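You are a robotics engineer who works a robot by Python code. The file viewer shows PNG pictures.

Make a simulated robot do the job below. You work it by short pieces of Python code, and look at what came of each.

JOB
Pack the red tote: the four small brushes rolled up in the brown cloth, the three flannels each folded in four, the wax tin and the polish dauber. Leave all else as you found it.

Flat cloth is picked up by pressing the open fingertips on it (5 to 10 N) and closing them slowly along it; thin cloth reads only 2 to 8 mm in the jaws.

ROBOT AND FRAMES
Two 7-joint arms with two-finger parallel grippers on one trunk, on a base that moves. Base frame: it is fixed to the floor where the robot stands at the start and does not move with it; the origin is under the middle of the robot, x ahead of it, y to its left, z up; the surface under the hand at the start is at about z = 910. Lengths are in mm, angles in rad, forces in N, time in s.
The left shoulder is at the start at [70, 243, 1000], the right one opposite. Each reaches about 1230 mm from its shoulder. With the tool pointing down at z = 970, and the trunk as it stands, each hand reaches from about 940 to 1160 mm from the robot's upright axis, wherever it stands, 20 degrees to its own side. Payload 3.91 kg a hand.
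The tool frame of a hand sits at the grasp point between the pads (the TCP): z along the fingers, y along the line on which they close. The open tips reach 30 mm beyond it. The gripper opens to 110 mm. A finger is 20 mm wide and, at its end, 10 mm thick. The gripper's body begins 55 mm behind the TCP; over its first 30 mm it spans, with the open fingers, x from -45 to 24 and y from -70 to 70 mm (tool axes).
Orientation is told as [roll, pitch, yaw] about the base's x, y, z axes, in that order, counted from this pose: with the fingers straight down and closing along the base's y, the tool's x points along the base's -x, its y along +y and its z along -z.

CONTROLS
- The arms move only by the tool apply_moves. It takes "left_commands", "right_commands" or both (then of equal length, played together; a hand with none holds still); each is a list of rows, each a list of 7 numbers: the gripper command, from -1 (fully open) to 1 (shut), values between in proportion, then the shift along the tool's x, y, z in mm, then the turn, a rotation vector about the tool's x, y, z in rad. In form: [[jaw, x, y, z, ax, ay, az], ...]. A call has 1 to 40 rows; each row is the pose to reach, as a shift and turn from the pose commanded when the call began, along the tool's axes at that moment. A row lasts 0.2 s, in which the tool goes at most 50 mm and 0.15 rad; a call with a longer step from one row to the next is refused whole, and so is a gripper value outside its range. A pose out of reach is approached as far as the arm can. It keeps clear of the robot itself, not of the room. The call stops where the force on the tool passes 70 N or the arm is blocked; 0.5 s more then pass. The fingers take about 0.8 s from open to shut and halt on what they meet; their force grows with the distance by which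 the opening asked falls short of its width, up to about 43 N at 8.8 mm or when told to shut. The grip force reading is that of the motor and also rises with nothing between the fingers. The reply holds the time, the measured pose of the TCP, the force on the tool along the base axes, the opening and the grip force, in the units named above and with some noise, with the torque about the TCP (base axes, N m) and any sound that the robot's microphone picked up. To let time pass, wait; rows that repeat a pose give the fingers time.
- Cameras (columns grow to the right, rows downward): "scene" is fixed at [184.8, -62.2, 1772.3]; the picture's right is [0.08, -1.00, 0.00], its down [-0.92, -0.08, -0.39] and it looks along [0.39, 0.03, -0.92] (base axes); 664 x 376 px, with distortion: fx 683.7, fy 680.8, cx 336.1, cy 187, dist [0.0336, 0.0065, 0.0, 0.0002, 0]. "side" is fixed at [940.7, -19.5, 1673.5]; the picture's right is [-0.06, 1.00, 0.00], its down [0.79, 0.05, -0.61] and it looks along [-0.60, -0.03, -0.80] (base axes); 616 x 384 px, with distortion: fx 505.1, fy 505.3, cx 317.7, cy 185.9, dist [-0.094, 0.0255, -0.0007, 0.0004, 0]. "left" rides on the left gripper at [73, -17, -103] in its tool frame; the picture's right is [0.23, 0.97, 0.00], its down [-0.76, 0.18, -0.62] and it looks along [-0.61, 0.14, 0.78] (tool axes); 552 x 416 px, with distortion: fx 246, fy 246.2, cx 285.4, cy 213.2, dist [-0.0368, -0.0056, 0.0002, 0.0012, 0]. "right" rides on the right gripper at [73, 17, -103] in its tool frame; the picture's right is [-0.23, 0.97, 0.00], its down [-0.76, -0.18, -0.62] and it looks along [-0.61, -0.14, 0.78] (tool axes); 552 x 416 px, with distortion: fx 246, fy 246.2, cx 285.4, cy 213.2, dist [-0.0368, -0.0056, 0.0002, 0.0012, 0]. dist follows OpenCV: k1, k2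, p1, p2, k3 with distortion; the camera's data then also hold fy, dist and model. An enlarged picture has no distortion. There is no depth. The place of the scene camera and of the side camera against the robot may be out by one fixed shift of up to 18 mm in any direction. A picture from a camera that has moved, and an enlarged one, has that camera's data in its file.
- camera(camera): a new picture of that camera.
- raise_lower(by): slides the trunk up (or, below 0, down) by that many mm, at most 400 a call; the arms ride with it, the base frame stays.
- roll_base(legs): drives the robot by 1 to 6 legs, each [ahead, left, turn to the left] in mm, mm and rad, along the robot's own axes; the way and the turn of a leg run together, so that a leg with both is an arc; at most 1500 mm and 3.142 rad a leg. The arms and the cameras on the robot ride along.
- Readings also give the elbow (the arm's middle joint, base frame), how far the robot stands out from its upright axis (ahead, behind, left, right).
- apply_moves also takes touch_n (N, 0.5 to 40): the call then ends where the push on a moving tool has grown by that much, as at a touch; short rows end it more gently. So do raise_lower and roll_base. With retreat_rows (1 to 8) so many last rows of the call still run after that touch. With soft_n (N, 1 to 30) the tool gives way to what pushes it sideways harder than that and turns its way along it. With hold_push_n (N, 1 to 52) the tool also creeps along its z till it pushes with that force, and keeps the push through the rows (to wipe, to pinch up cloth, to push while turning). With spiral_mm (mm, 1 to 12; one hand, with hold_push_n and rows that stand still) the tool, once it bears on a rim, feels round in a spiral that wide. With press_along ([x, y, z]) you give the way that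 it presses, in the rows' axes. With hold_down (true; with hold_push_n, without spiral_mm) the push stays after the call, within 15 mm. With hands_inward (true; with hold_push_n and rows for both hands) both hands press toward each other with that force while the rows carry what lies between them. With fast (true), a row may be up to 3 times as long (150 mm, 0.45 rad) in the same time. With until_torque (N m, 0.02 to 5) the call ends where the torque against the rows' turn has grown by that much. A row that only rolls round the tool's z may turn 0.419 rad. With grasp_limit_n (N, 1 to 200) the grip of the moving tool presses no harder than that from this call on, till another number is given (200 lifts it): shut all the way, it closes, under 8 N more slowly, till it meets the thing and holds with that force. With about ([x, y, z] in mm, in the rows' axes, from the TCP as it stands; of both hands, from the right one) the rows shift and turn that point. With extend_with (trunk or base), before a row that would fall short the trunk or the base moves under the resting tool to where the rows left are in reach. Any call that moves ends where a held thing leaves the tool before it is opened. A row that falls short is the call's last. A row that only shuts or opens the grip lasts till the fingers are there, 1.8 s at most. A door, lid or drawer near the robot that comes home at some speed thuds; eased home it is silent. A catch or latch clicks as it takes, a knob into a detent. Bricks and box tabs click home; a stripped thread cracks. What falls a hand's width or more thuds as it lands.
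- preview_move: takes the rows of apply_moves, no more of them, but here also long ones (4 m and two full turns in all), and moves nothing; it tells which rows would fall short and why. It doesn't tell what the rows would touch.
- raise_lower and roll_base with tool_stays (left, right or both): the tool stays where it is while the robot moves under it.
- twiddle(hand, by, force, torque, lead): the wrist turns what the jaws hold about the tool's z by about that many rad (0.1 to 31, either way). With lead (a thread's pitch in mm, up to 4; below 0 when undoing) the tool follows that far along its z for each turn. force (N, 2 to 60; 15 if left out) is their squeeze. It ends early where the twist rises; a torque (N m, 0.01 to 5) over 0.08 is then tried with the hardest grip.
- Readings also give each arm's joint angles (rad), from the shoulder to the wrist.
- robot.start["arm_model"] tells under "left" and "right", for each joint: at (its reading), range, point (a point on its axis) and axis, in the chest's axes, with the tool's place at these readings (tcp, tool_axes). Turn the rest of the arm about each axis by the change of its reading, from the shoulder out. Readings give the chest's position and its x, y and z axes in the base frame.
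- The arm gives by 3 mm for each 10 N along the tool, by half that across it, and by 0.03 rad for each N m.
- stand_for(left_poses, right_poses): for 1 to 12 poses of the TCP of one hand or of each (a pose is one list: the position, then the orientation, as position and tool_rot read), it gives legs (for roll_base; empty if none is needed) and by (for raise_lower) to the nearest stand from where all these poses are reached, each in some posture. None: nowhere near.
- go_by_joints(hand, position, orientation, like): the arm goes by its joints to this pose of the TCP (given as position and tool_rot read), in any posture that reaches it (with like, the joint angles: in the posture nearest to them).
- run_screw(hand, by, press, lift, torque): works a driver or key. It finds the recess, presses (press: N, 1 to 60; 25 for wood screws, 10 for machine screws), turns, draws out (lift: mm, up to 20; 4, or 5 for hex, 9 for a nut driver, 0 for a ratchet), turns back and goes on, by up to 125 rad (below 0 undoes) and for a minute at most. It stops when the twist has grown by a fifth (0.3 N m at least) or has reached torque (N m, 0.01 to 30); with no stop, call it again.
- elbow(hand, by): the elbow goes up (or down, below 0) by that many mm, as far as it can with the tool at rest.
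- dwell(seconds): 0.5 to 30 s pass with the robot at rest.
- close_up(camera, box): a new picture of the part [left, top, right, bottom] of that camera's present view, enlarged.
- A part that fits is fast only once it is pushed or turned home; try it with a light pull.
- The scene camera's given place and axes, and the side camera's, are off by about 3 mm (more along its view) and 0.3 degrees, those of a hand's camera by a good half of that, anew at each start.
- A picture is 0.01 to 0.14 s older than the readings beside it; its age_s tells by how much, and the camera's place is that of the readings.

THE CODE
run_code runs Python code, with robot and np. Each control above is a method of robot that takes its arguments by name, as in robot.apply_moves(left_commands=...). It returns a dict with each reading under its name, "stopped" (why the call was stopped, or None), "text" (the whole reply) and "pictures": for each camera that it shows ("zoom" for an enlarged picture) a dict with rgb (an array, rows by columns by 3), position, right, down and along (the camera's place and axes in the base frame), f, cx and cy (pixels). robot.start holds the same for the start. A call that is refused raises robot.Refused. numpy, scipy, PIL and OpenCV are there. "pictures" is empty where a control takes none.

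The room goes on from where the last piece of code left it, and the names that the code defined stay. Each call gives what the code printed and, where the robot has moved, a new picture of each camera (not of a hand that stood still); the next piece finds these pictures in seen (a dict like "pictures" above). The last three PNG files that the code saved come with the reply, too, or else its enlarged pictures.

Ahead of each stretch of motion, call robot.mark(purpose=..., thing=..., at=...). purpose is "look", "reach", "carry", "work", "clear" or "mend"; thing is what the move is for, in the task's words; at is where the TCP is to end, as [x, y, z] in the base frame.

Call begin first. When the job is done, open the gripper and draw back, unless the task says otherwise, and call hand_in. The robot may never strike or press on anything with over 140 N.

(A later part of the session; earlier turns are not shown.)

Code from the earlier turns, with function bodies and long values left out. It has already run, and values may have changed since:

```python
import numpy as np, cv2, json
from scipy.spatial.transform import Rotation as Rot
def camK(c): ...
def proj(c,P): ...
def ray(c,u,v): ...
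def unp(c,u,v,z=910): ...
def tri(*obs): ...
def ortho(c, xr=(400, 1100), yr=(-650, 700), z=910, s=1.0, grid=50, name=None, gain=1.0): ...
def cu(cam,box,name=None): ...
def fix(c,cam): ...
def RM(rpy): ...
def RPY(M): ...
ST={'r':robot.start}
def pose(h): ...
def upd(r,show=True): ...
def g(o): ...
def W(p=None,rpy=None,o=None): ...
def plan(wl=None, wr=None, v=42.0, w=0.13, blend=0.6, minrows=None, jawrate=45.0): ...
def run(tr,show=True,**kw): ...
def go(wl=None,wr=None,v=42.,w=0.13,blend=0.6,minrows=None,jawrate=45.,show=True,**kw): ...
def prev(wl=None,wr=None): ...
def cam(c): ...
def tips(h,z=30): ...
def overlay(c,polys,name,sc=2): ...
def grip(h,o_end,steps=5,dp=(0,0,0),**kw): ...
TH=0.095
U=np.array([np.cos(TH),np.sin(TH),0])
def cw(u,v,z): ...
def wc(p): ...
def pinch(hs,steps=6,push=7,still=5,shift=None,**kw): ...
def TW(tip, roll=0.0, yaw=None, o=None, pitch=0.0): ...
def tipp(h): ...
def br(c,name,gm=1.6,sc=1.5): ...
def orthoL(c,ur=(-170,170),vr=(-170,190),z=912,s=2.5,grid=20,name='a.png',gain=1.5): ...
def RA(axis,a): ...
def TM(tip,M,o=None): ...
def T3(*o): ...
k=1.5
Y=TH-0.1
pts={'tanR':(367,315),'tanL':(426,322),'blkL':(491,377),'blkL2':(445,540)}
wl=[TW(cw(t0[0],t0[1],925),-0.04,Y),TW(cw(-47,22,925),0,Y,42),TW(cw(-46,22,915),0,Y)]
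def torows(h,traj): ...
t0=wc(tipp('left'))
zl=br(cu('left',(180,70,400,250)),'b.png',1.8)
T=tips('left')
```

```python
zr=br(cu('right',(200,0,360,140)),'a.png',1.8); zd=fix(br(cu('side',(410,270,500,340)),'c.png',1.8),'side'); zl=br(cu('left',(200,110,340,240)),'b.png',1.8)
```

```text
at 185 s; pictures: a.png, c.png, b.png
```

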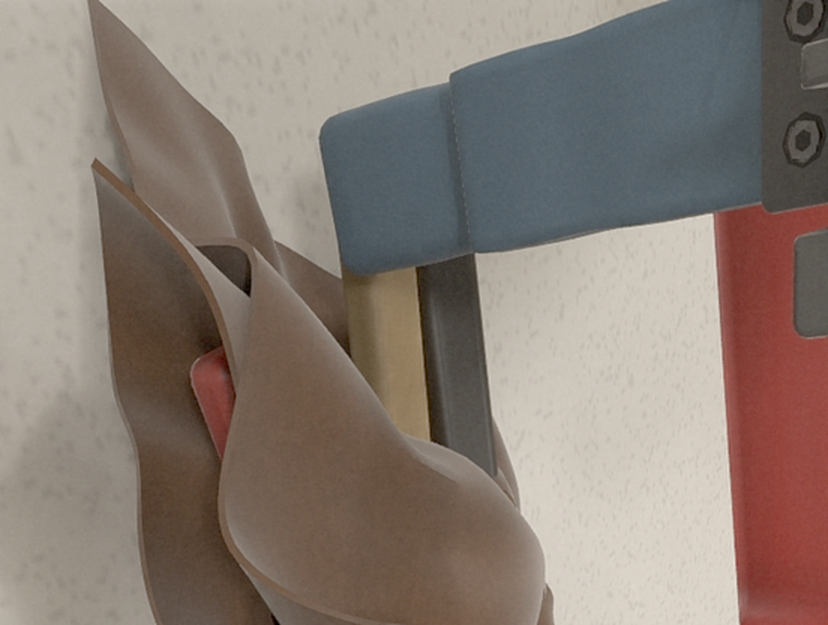

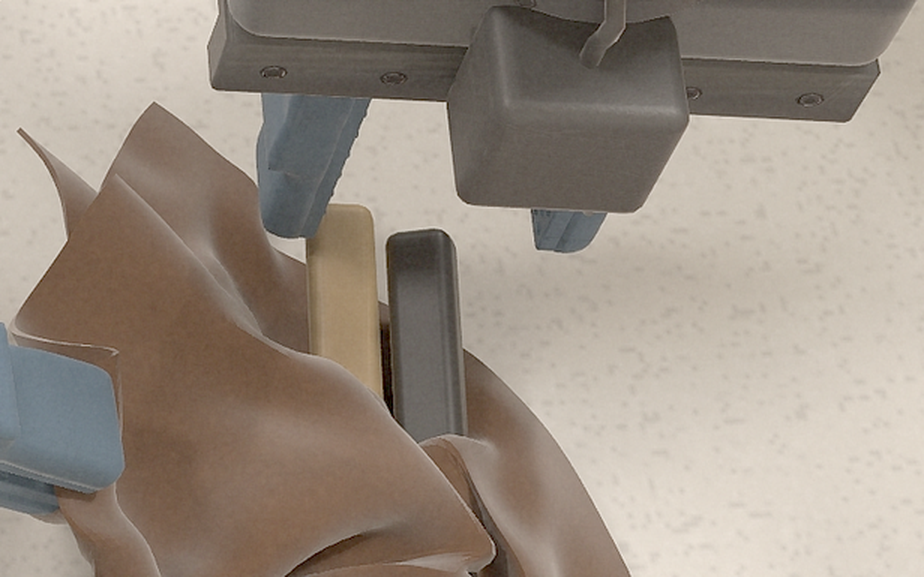

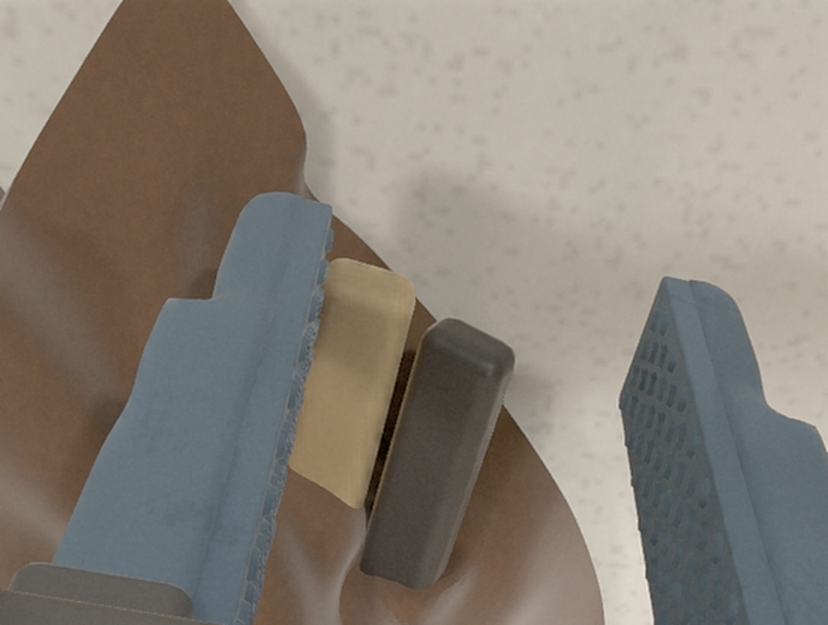

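```python
A,res=T3((zd,340/k,210/k),(zl,368/k,268/k)); B,res2=T3((zd,420/k,236/k),(zl,470/k,335/k)); print(A,res,B,res2,wc(tipp('left')))
zt=max(914,min(A[2],B[2])-11)
uu=B[0]+11; vv=(A[1]+B[1])/2-3
r=go([TW(cw(uu-3,vv,max(zt+8,934)),0,Y,44),TW(cw(uu,vv,zt),0,Y,44)],v=10,blend=0.15)
p,M=pose('left')
if r['left_contact_force'][2]<4:
    r=run({'left':[(p,M,0)]})
zl=br(cu('left',(200,110,340,240)),'b.png',1.8);zr=br(cu('right',(200,0,360,140)),'a.png',1.8)
```

```text
[-43.2  -3.8 930.3] [0.3 0.3] [-36.1  10.4 932.6] [0.3 0.3] [-43.1  11.3 935.7]
t=189.8 stop=None
 left: [615.8, 166.9, 949.2] rot [0.002, 0.002, -0.005] F [-0.2, 0.1, 0.1] open 44.0 grip 0.1
 right: [669.8, 76.7, 992.9] rot [0.949, 0.0, 0.091] F [1.3, -0.7, 1.9] open 2.0 grip 43.7
t=190.8 stop=None
 left: [615.8, 167.2, 949.5] rot [0.0, 0.004, -0.005] F [-0.1, -0.4, 1.6] open 11.8 grip 43.4
 right: [669.7, 76.5, 992.9] rot [0.949, -0.002, 0.091] F [1.4, -0.3, 1.8] open 1.9 grip 43.0
at 191 s; pictures: scene, left, side, b.png, a.png
```

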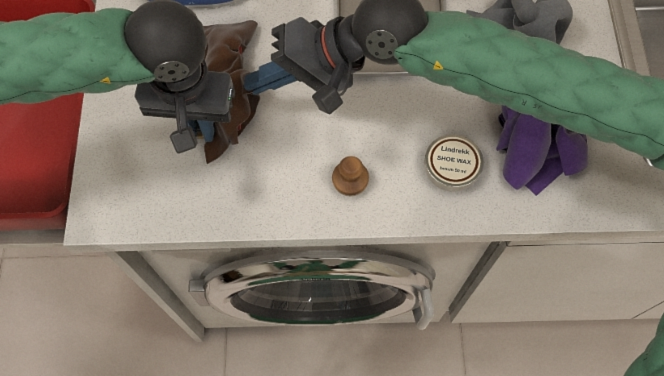

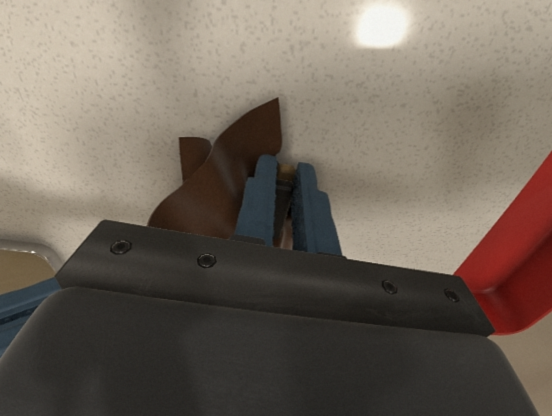

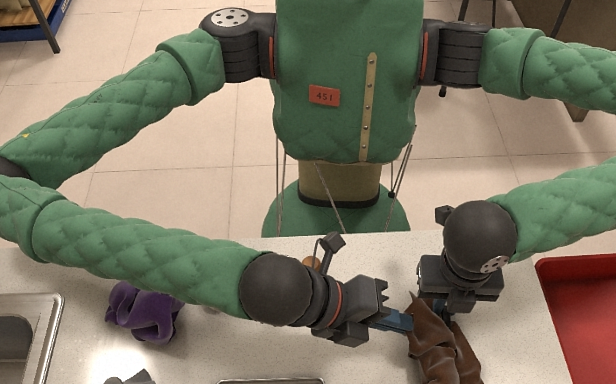

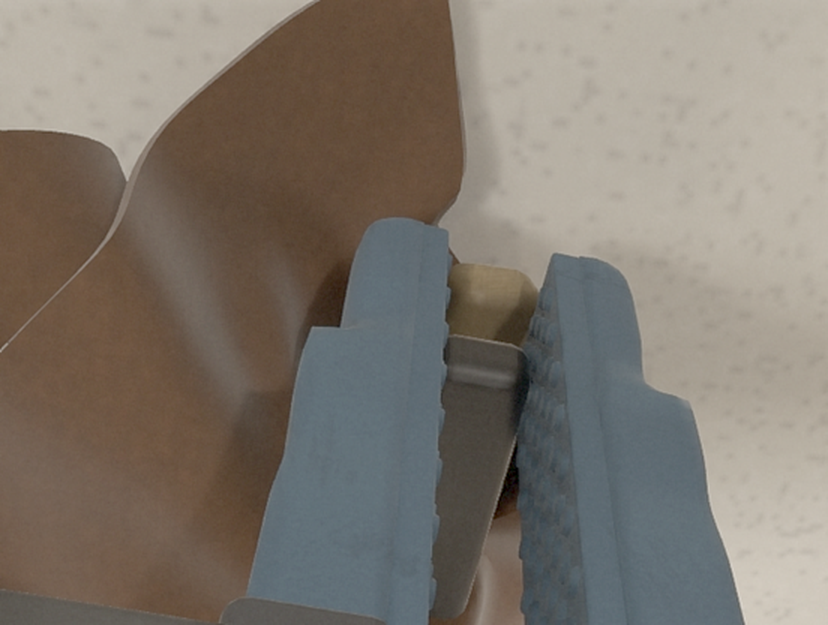

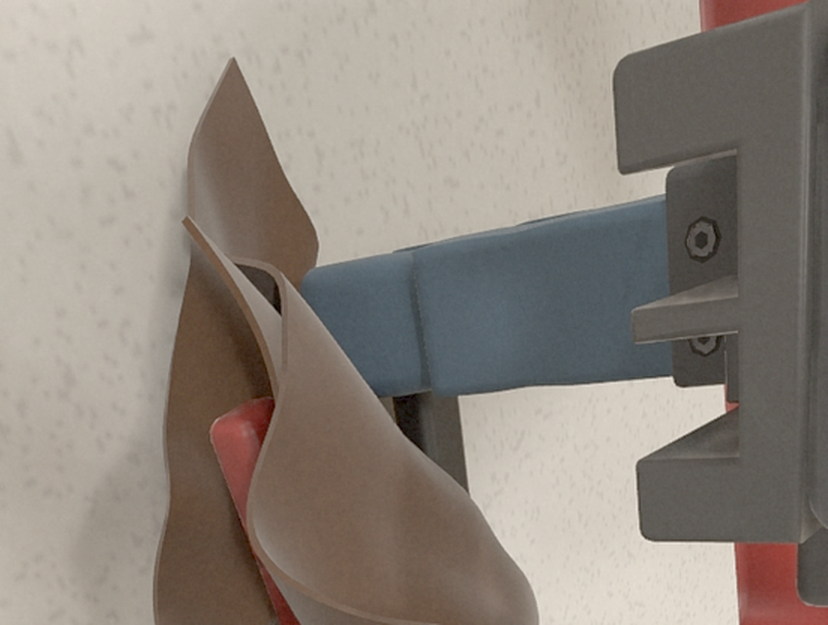

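```python
t0=wc(tipp('left'))
r=go([TW(cw(-55,6,922),0,Y),TW(cw(-95,12,922),0,Y)],[TW(cw(55,-55,982),0.85),TW(cw(95,-20,985),0.75)],v=8,blend=0.3,touch_n=14)
zl=br(cam('left'),'b.png',1.5);zs=fix(br(cu('scene',(100,0,330,220)),'a.png',1.8),'scene');zd=fix(br(cu('side',(380,240,560,384)),'c.png',1.8),'side')
```

```text
t=199.3 stop=None
 left: [547.8, 172.6, 952.2] rot [0.002, -0.012, 0.007] F [9.1, 1.4, 2.0] open 11.8 grip 43.1
 right: [737.3, 138.2, 1006.2] rot [0.752, 0.005, 0.105] F [-7.9, -2.8, -1.0] open 1.9 grip 42.7
at 200 s; pictures: scene, right, left, side, b.png, a.png, c.png
```

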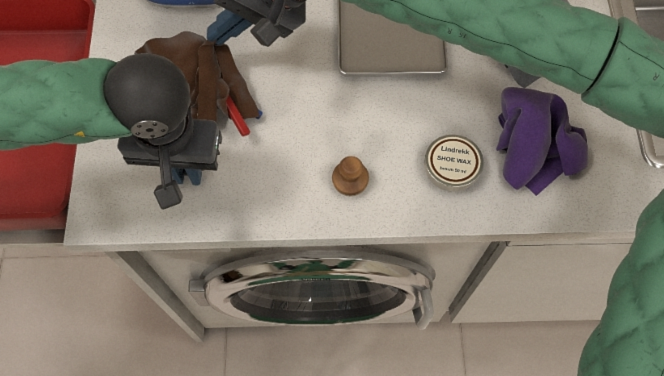

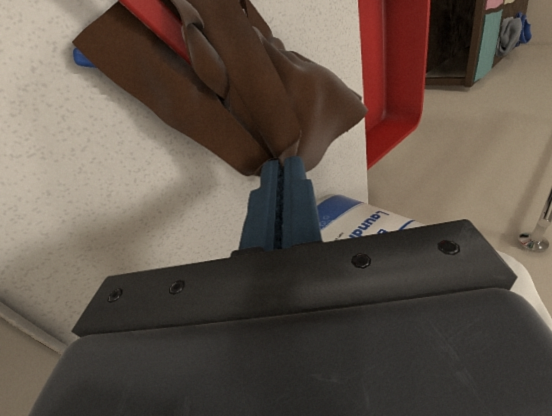

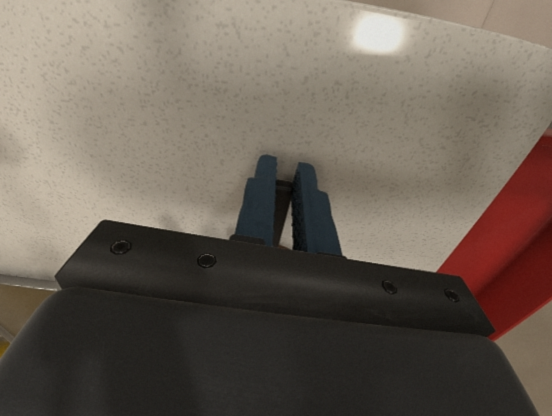

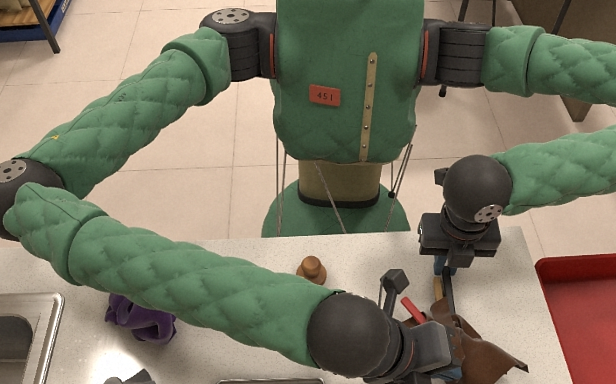

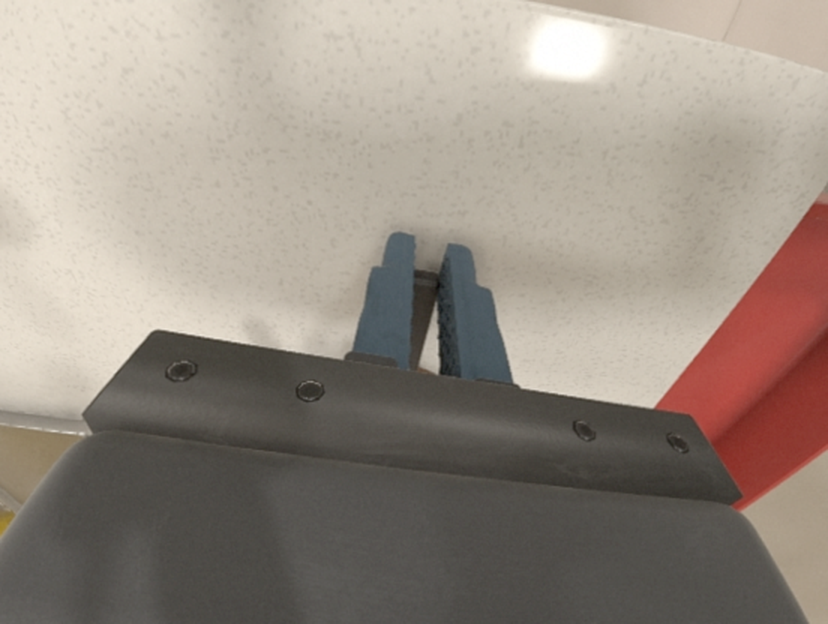

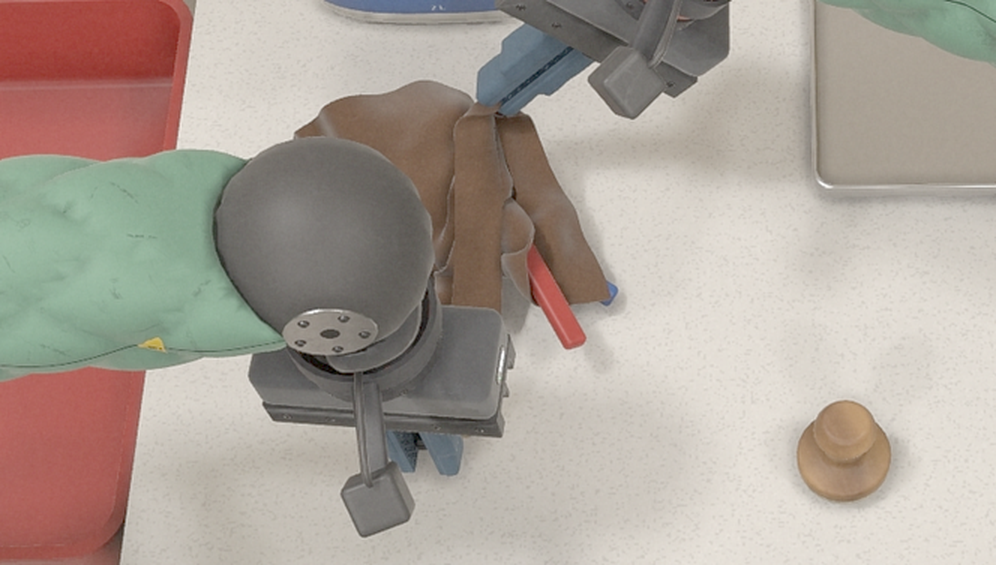

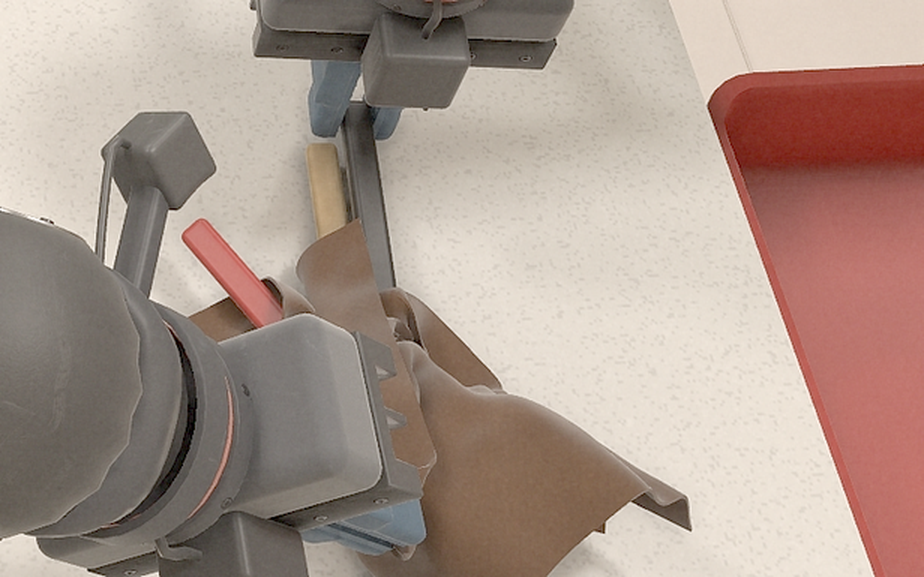

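```python
r=go([TW(cw(-160,16,925),0,Y)],[TW(cw(105,-20,975),0.75)],v=5,blend=0.3,touch_n=20)
zl=br(cam('right'),'b.png',1.5);zs=fix(br(cu('scene',(100,0,330,220)),'a.png',1.8),'scene');zd=fix(br(cu('side',(380,220,560,384)),'c.png',1.8),'side')
```

```text
t=207.3 stop=stopped in row 14 (right hand): the force on the tool changed by as much as was asked; the commanded pose now lies on the row's line, as far along as the tool got
 left: [499.5, 171.3, 955.8] rot [-0.003, -0.01, -0.009] F [10.7, 0.6, 1.4] open 11.8 grip 43.3
 right: [739.3, 142.0, 996.6] rot [0.742, 0.028, 0.127] F [-9.9, -1.2, -0.3] open 1.9 grip 43.1
at 208 s; pictures: scene, right, left, side, b.png, a.png, c.png
```

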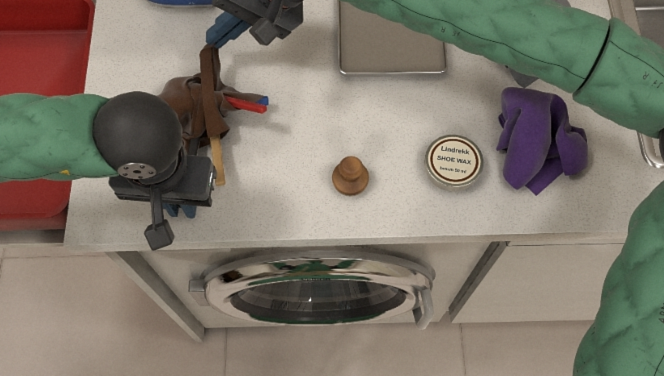

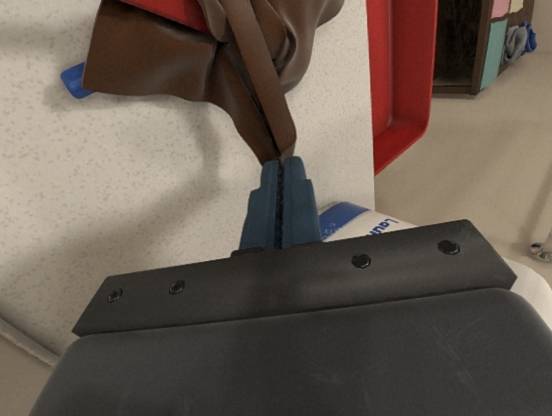

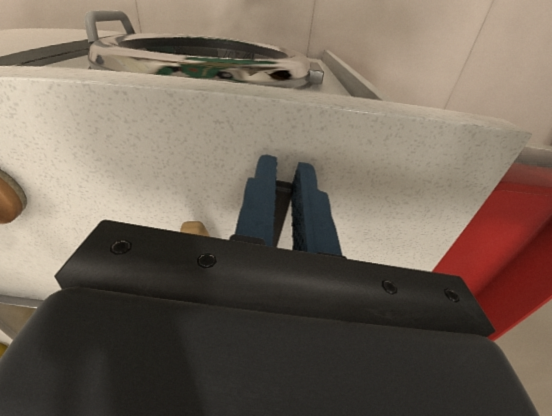

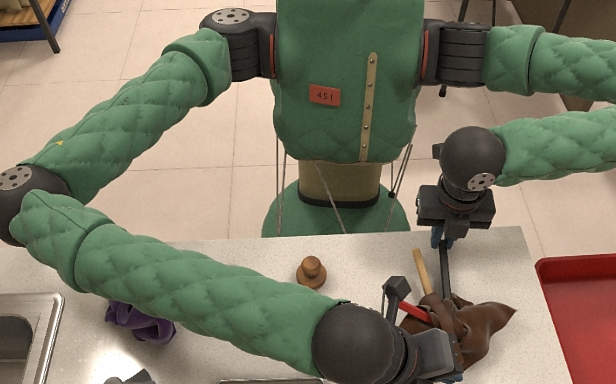

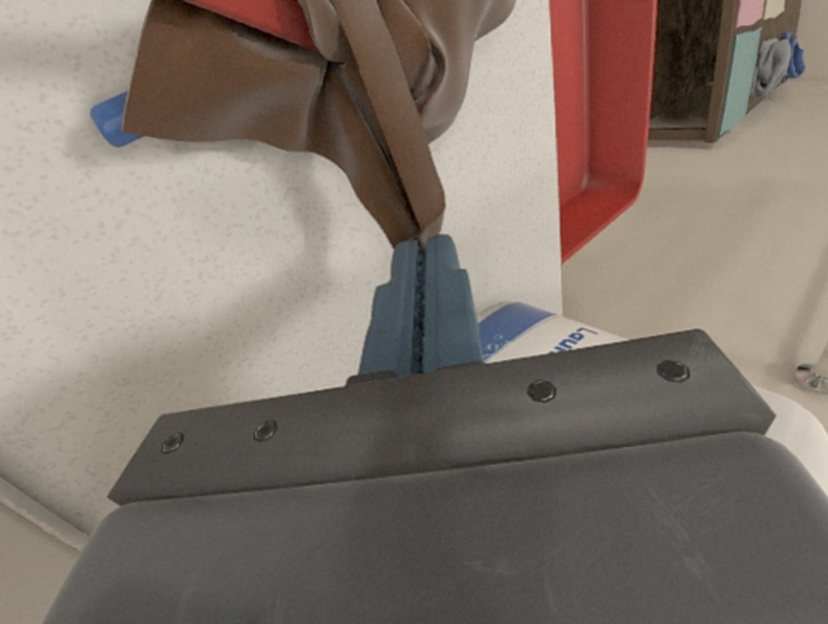

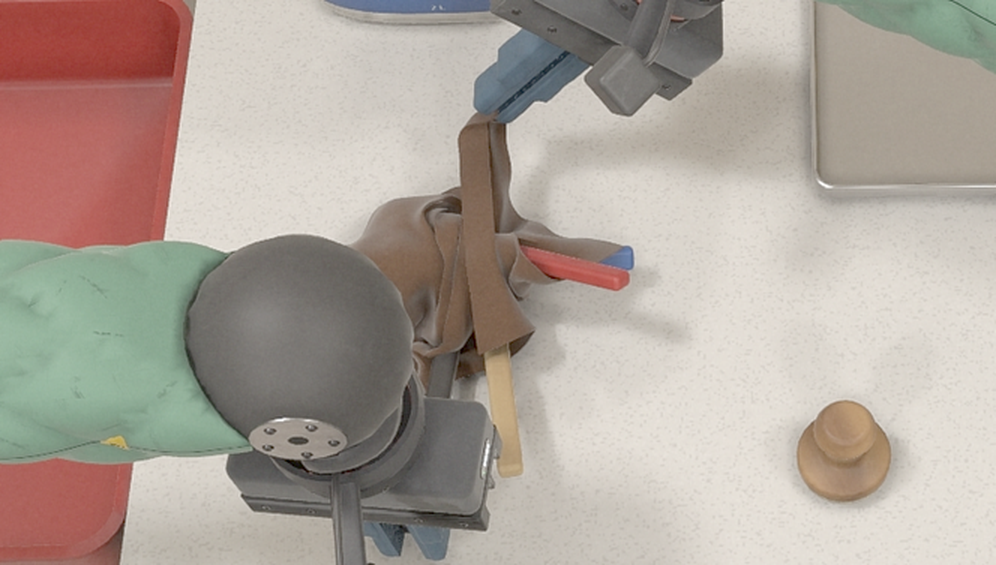

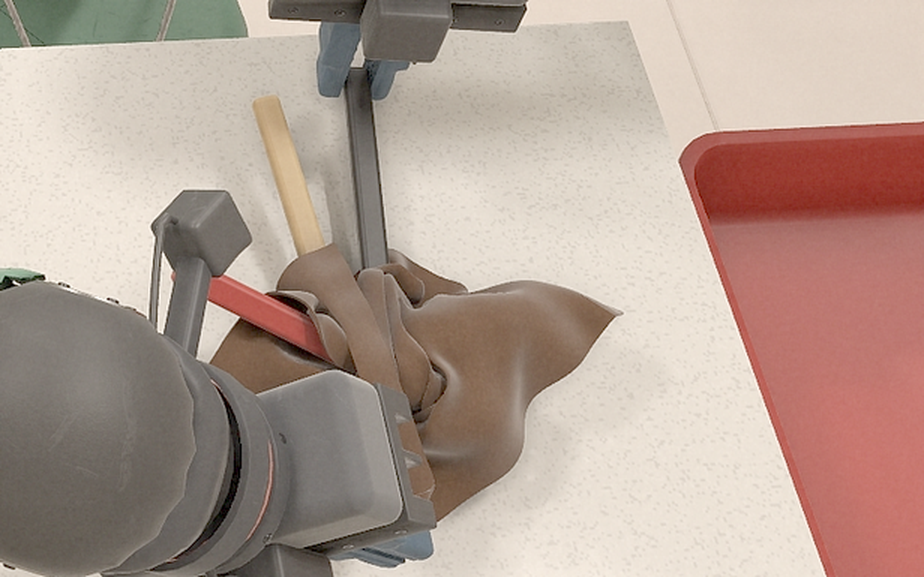

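```python
t0=wc(tipp('left'));print(t0)
for i in range(4):
    t0=wc(tipp('left'))
    r=go([TW(cw(t0[0]-14,16,926),0,Y)],v=2,blend=0.2,touch_n=28)
    if abs(r['left_contact_force'][0])<2.5 or r['stopped'] or r['left_opening']<8: break
zl=br(cam('right'),'b.png',1.5);zs=fix(br(cu('scene',(100,0,330,220)),'a.png',1.8),'scene');zd=fix(br(cu('side',(380,220,560,384)),'c.png',1.8),'side')
```

```text
[-140.4   15.6  925.8]
t=213.8 stop=None
 left: [488.0, 169.8, 955.9] rot [0.0, -0.004, -0.009] F [22.7, 0.4, 3.0] open 11.8 grip 43.0
 right: [735.6, 142.8, 995.6] rot [0.74, 0.039, 0.138] F [-21.9, -1.4, -2.3] open 1.9 grip 43.1
t=216.0 stop=None
 left: [474.5, 169.1, 957.1] rot [-0.002, 0.002, -0.003] F [23.7, 0.3, 4.3] open 11.8 grip 43.8
 right: [733.1, 143.4, 995.0] rot [0.738, 0.045, 0.145] F [-30.2, -1.6, -2.9] open 1.9 grip 43.0
t=218.0 stop=None
 left: [460.6, 168.1, 957.7] rot [0.003, 0.002, -0.004] F [25.4, 0.1, 4.1] open 11.8 grip 42.7
 right: [732.6, 143.4, 995.3] rot [0.738, 0.045, 0.143] F [-31.2, -1.7, -2.9] open 1.7 grip 43.2
t=220.2 stop=None
 left: [446.9, 166.6, 957.5] rot [-0.002, -0.002, -0.009] F [25.9, -0.9, 4.1] open 11.8 grip 42.9
 right: [731.8, 143.8, 995.1] rot [0.738, 0.045, 0.145] F [-33.7, -1.2, -3.5] open 1.7 grip 42.9
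at 221 s; pictures: scene, right, left, side, b.png, a.png, c.png
```

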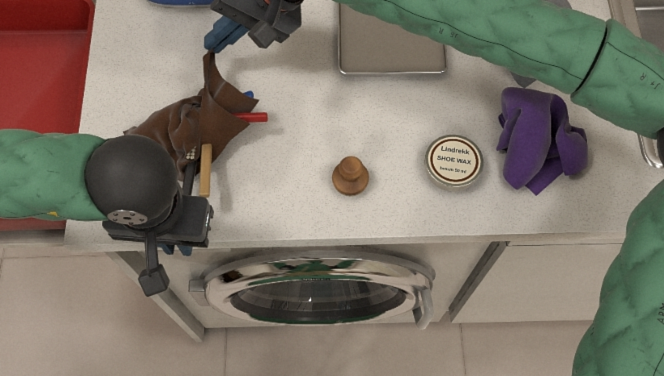

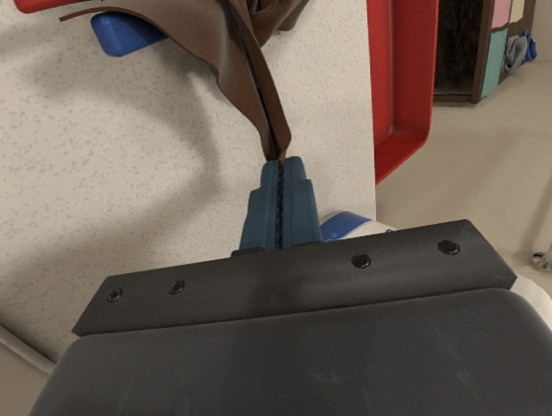

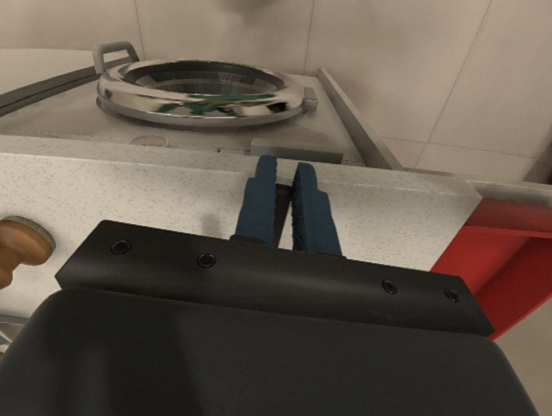

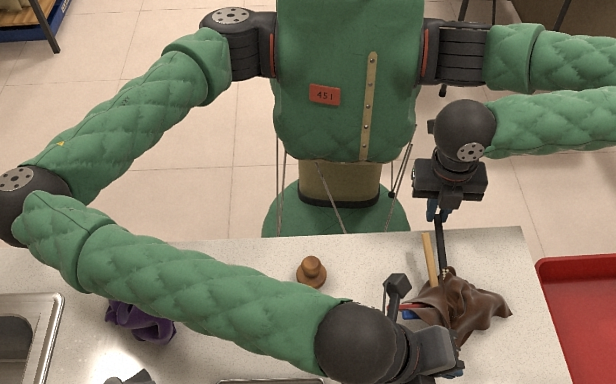

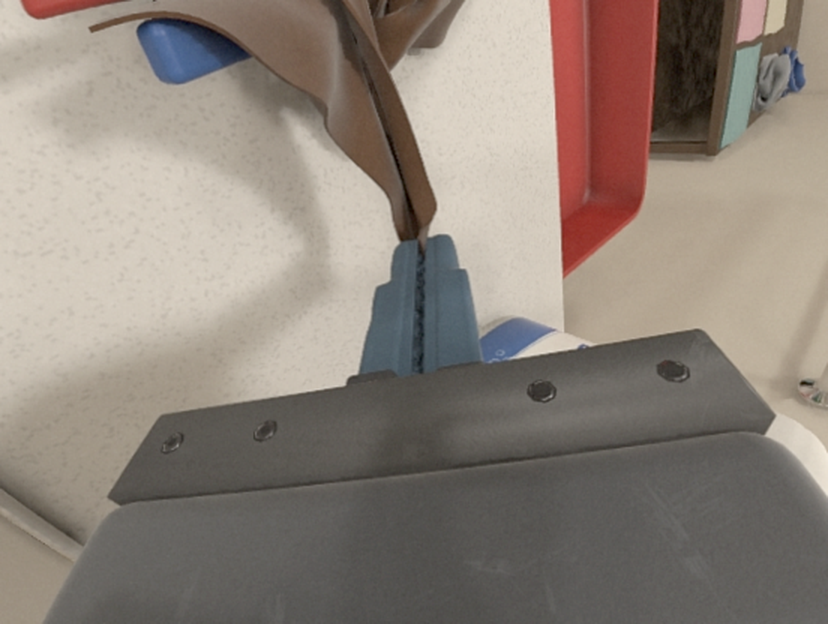

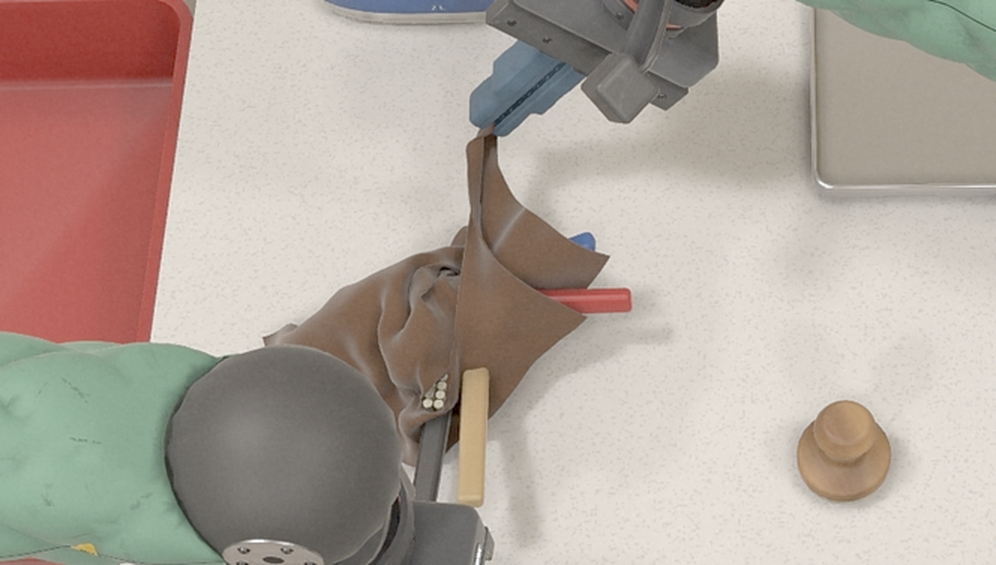

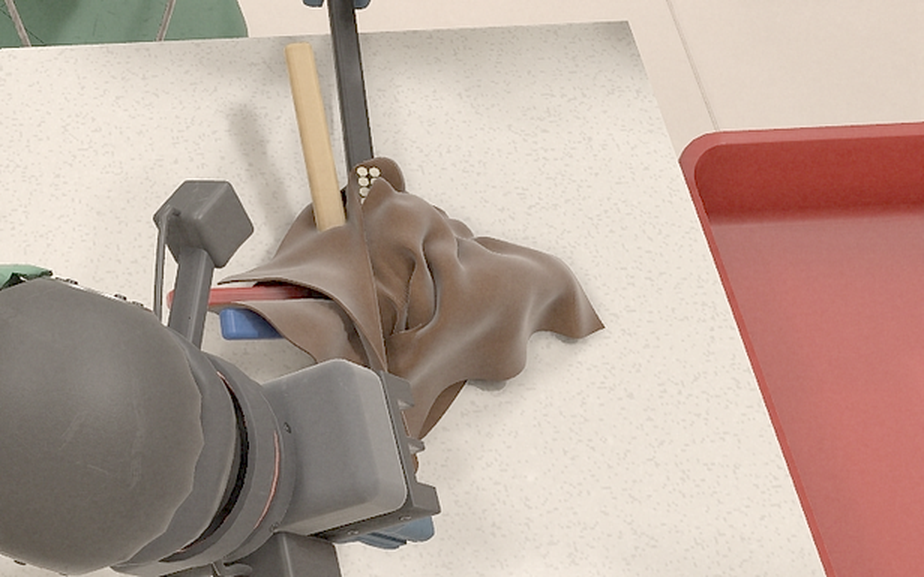

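```python
for i in range(3):
    pr,Mr=pose('right')
    r=run({'right':[(pr+U*2.2*(j+1)+U*5,Mr,0) for j in range(6)]}) if False else robot.apply_moves(right_commands=[[1,*(Mr.T@(U*2.2*(j+1))),0,0,0] for j in range(6)],touch_n=15)
    upd(r)
    if abs(r['left_contact_force'][0])<4 or r['stopped'] or r['left_opening']<8: break
zl=br(cam('right'),'b.png',1.5);zs=fix(br(cu('scene',(110,20,300,220)),'a.png',1.8),'scene');zd=fix(br(cu('side',(390,220,540,370)),'c.png',1.8),'side')
```

```text
t=226.3 stop=None
 left: [447.0, 166.3, 958.1] rot [-0.004, -0.003, -0.01] F [26.0, -2.0, 5.5] open 11.8 grip 43.0
 right: [742.3, 145.1, 995.0] rot [0.74, 0.049, 0.152] F [-44.3, -0.9, -4.5] open 1.6 grip 43.2
t=228.1 stop=None
 left: [447.5, 166.4, 957.6] rot [-0.004, 0.002, -0.012] F [26.0, -2.2, 5.0] open 11.8 grip 42.8
 right: [756.1, 146.0, 994.9] rot [0.74, 0.051, 0.152] F [-44.2, -0.5, -4.1] open 1.6 grip 42.9
t=229.9 stop=None
 left: [440.9, 166.7, 954.8] rot [0.0, 0.019, -0.016] F [-0.3, -0.3, -0.2] open 11.8 grip 42.7
 right: [781.5, 142.8, 999.2] rot [0.744, 0.019, 0.117] F [0.6, -0.9, 1.5] open 1.6 grip 42.7
at 230 s; pictures: scene, right, left, side, b.png, a.png, c.png
```

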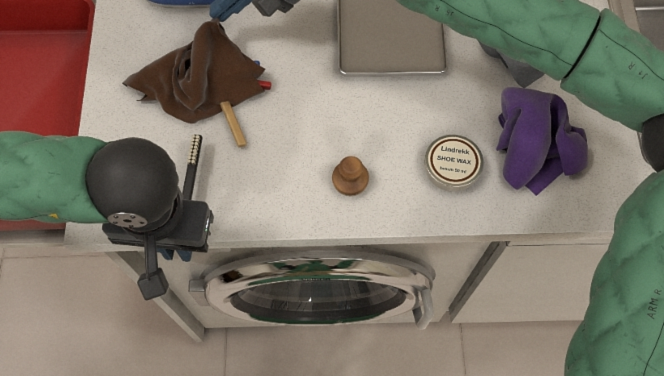

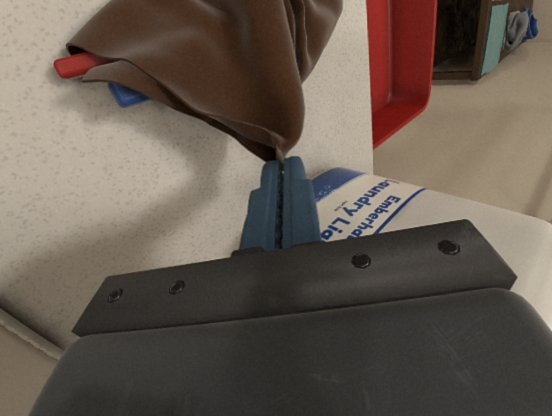

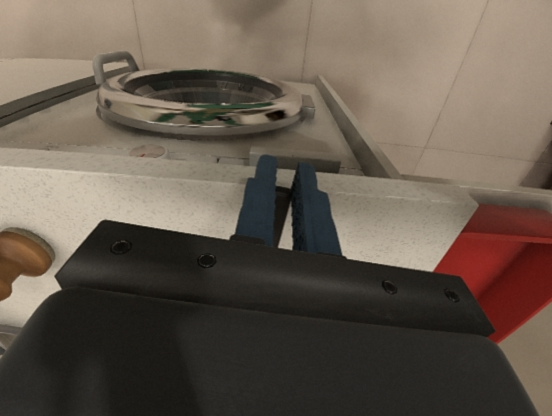

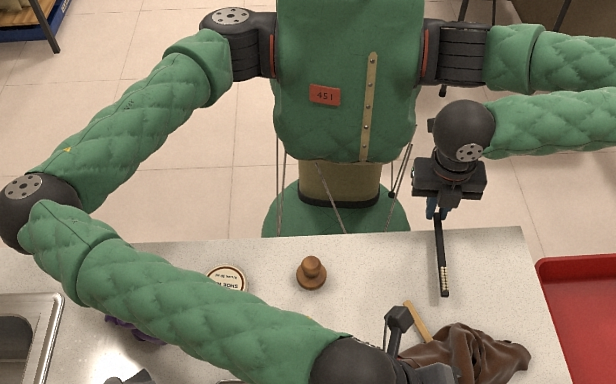

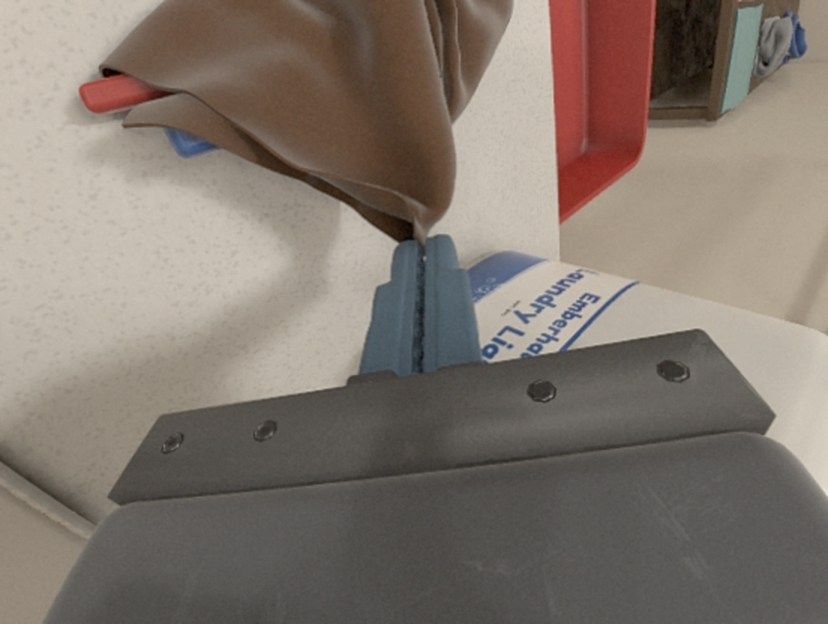

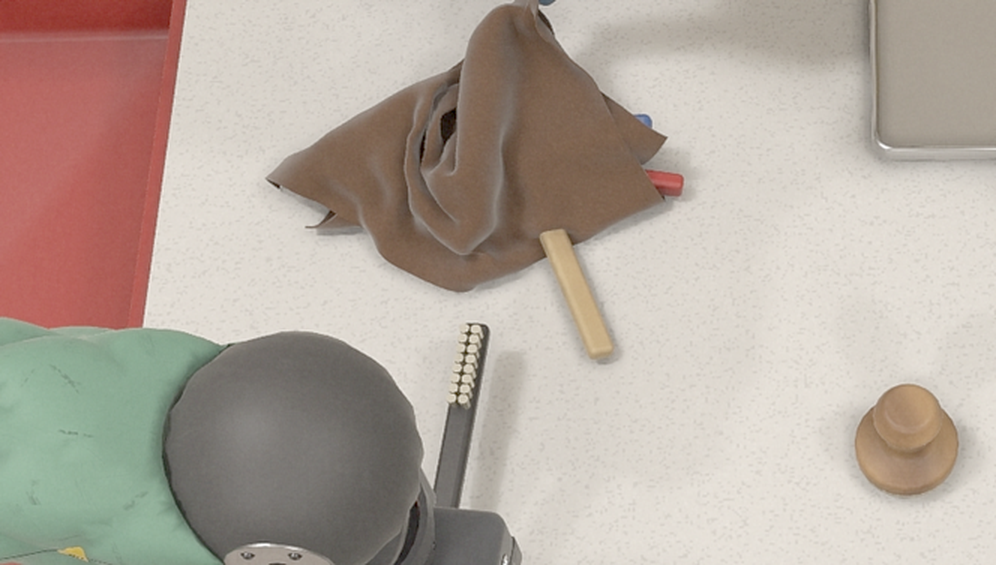

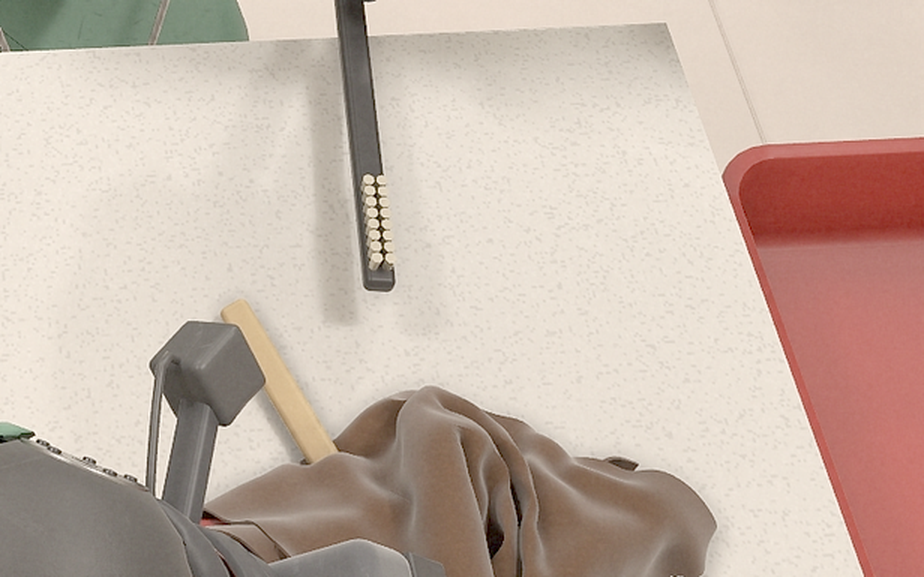

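```python
H,res=tri((zs,478/k,326/k),(zd,379/k,280/k)); print(H,res,tipp('left'),H-tipp('left'))
print('tan end',T3((zs,600/k,352/k),(zd,233/k,305/k)),'tan cross',T3((zs,553/k,234/k),(zd,321/k,458/k)))
print('red',wc(unp(zs,680/k,184/k,935)),'blue',wc(unp(zs,648/k,120/k,920)))
print(wc(tipp('right')))
```

```text
[601.5 164.7 942.9] [0. 0.] [440.33010725 166.70911906 924.80541484] [161.16989275  -2.00911906  18.09458516]
tan end (array([-42. , -57.4, 917.8]), array([0.9, 0.9])) tan cross (array([ 25.7, -30.7, 917.1]), array([1.1, 1.1]))
red [ 43.6 -95.4 935. ] blue [ 91.9 -76.2 920. ]
[136.5 -19.1 977.1]
at 230 s; pictures: none, as the robot has not moved
```

```python
robot.mark(purpose='mend',thing='black small brush, laid aside',at=[562,-128,943])
wl=[TW((470,120,975),0,0.03),TW((555,-110,978),0,0.1),TW((562,-128,945),0,0.1),TW((562,-128,913),0,0.1)]
r=go(wl,v=[30,40,22,10],blend=0.5)
p,M=pose('left'); r=run({'left':[(p,M,24)]})
YT=TH+0.375
r=go([TW((562,-122,975),0,0.1),TW((585,20,985),0,0.3,30),TW(cw(-15,-47,950),0,YT,30)],v=[25,40,25])
zl=br(cu('left',(130,20,450,250)),'b.png',1.5);T=tips('left'); overlay(zl,T+[[q-[0,0,q[2]-918] for q in t] for t in T],'b.png')
```

```text
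t=234.6 stop=None
 left: [562.7, -127.9, 943.0] rot [0.002, 0.0, 0.105] F [-0.3, 0.0, 0.0] open 11.8 grip 42.5
 right: [781.5, 141.5, 999.1] rot [0.744, 0.019, 0.117] F [0.9, -0.5, 1.4] open 1.6 grip 43.1
t=235.1 stop=None
 left: [563.8, -127.4, 942.4] rot [0.002, 0.002, 0.105] F [-0.4, 0.0, 0.3] open 23.8 grip 0.1
 right: [781.6, 141.5, 999.1] rot [0.744, 0.019, 0.117] F [0.8, -0.8, 1.5] open 1.6 grip 42.5
t=239.0 stop=None
 left: [630.7, 120.9, 980.3] rot [-0.005, -0.004, 0.469] F [-0.2, 0.0, -0.2] open 29.8 grip 0.0
 right: [781.6, 143.3, 998.9] rot [0.742, 0.019, 0.117] F [0.7, -0.8, 1.8] open 1.6 grip 43.4
at 239 s; pictures: scene, left, side, b.png
```

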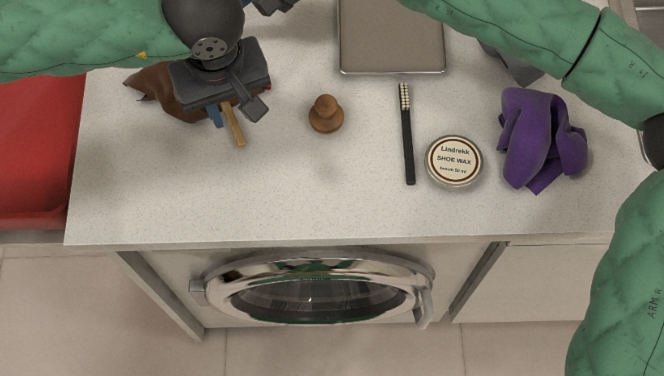

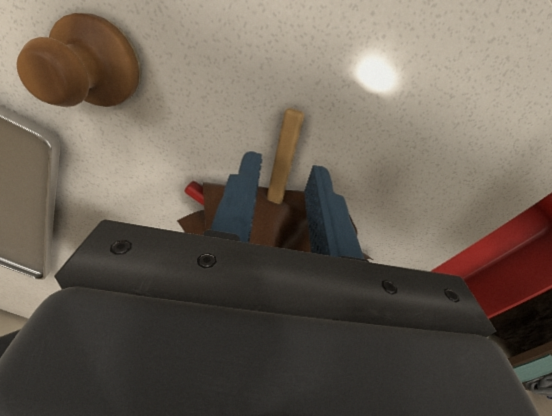

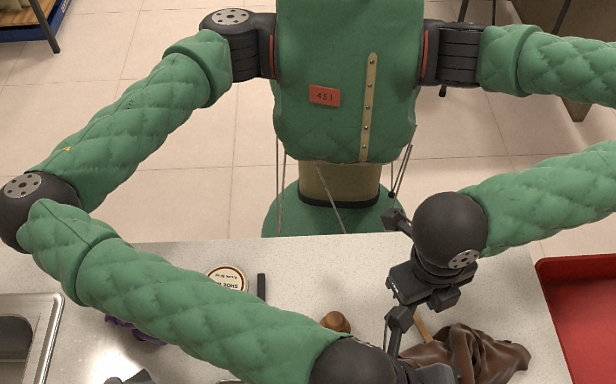

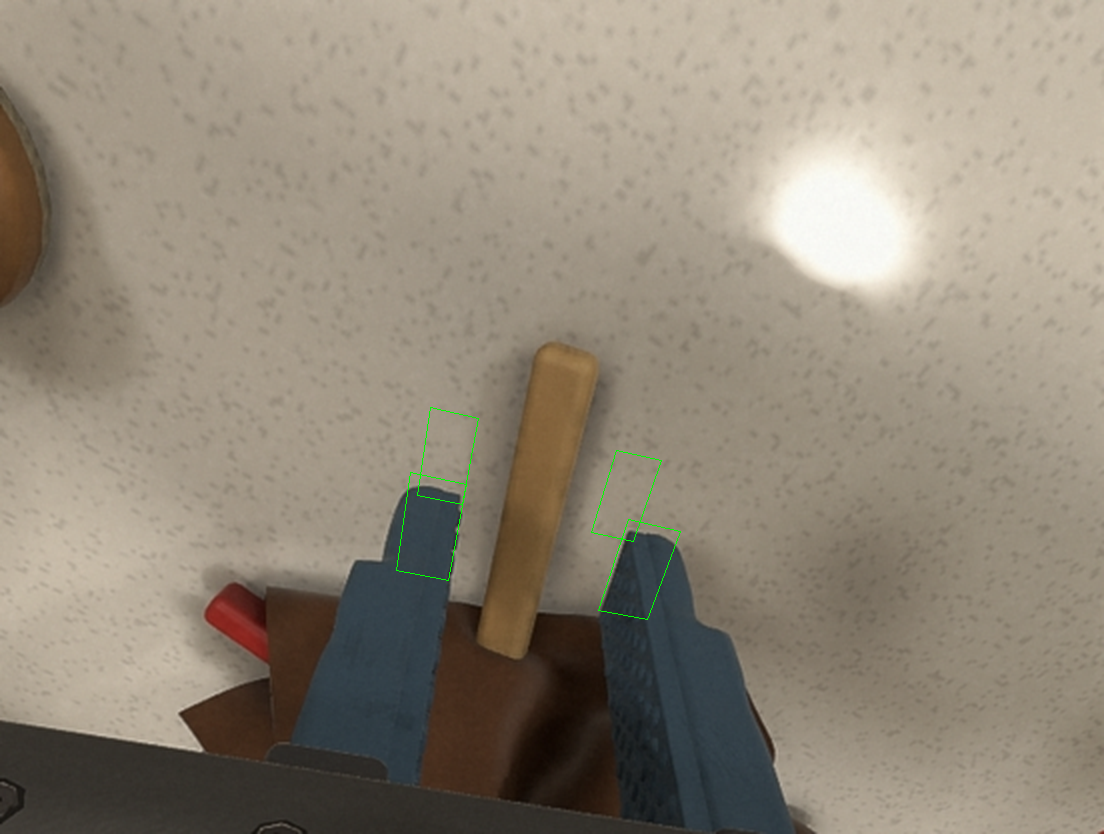

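```python
print(r['text'])
zs=fix(br(cu('scene',(280,60,480,210)),'a.png',1.2),'scene');zl=br(cu('left',(0,0,160,130)),'b.png',1.2);zd=fix(br(cu('side',(290,295,380,350)),'c.png',1.2),'side')
cs=cam('scene');cl=cam('left')
print(tri((cs,326,104),(cl,50,72)))
```

```text
time_s: 239.0
left_position: [630.7, 120.9, 980.3]
left_tool_rot: [-0.005, -0.004, 0.469]
left_contact_force: [-0.2, 0.0, -0.2]
left_ft_torque: [0.01, -0.02, 0.0]
left_opening: 29.8
left_finger_force: 0.0
left_joint angles: [2.169, 0.737, -1.908, 2.087, -1.166, 1.429, -1.422]
left_elbow: [427.0, 580.0, 1229.0]
right_position: [781.6, 143.3, 998.9]
right_tool_rot: [0.742, 0.019, 0.117]
right_contact_force: [0.7, -0.8, 1.8]
right_ft_torque: [-0.12, 0.07, 0.05]
right_opening: 1.6
right_finger_force: 43.4
right_joint angles: [1.744, 0.426, -1.529, 1.606, -1.019, 1.035, -2.152]
right_elbow: [570.0, -432.0, 1089.0]
left joints allow a turn about the tool's z of: [1.571, -4.712]
trunk travel left (down, up): [-446.0, 494.0]
robot x, y, heading: [0.1, -3.3, 0.003]
stands out: [860.0, 270.0, 670.0, 510.0]
chest position: [10.2, 1.3, 999.7]
chest axes: [[0.9999, 0.0001, -0.0102], [-0.0001, 1.0, -0.0012], [0.0102, 0.0012, 0.9999]]
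(array([660.5,  -4.8, 952.6]), array([0.9, 0.9]))
at 239 s; pictures: a.png, b.png, c.png
```

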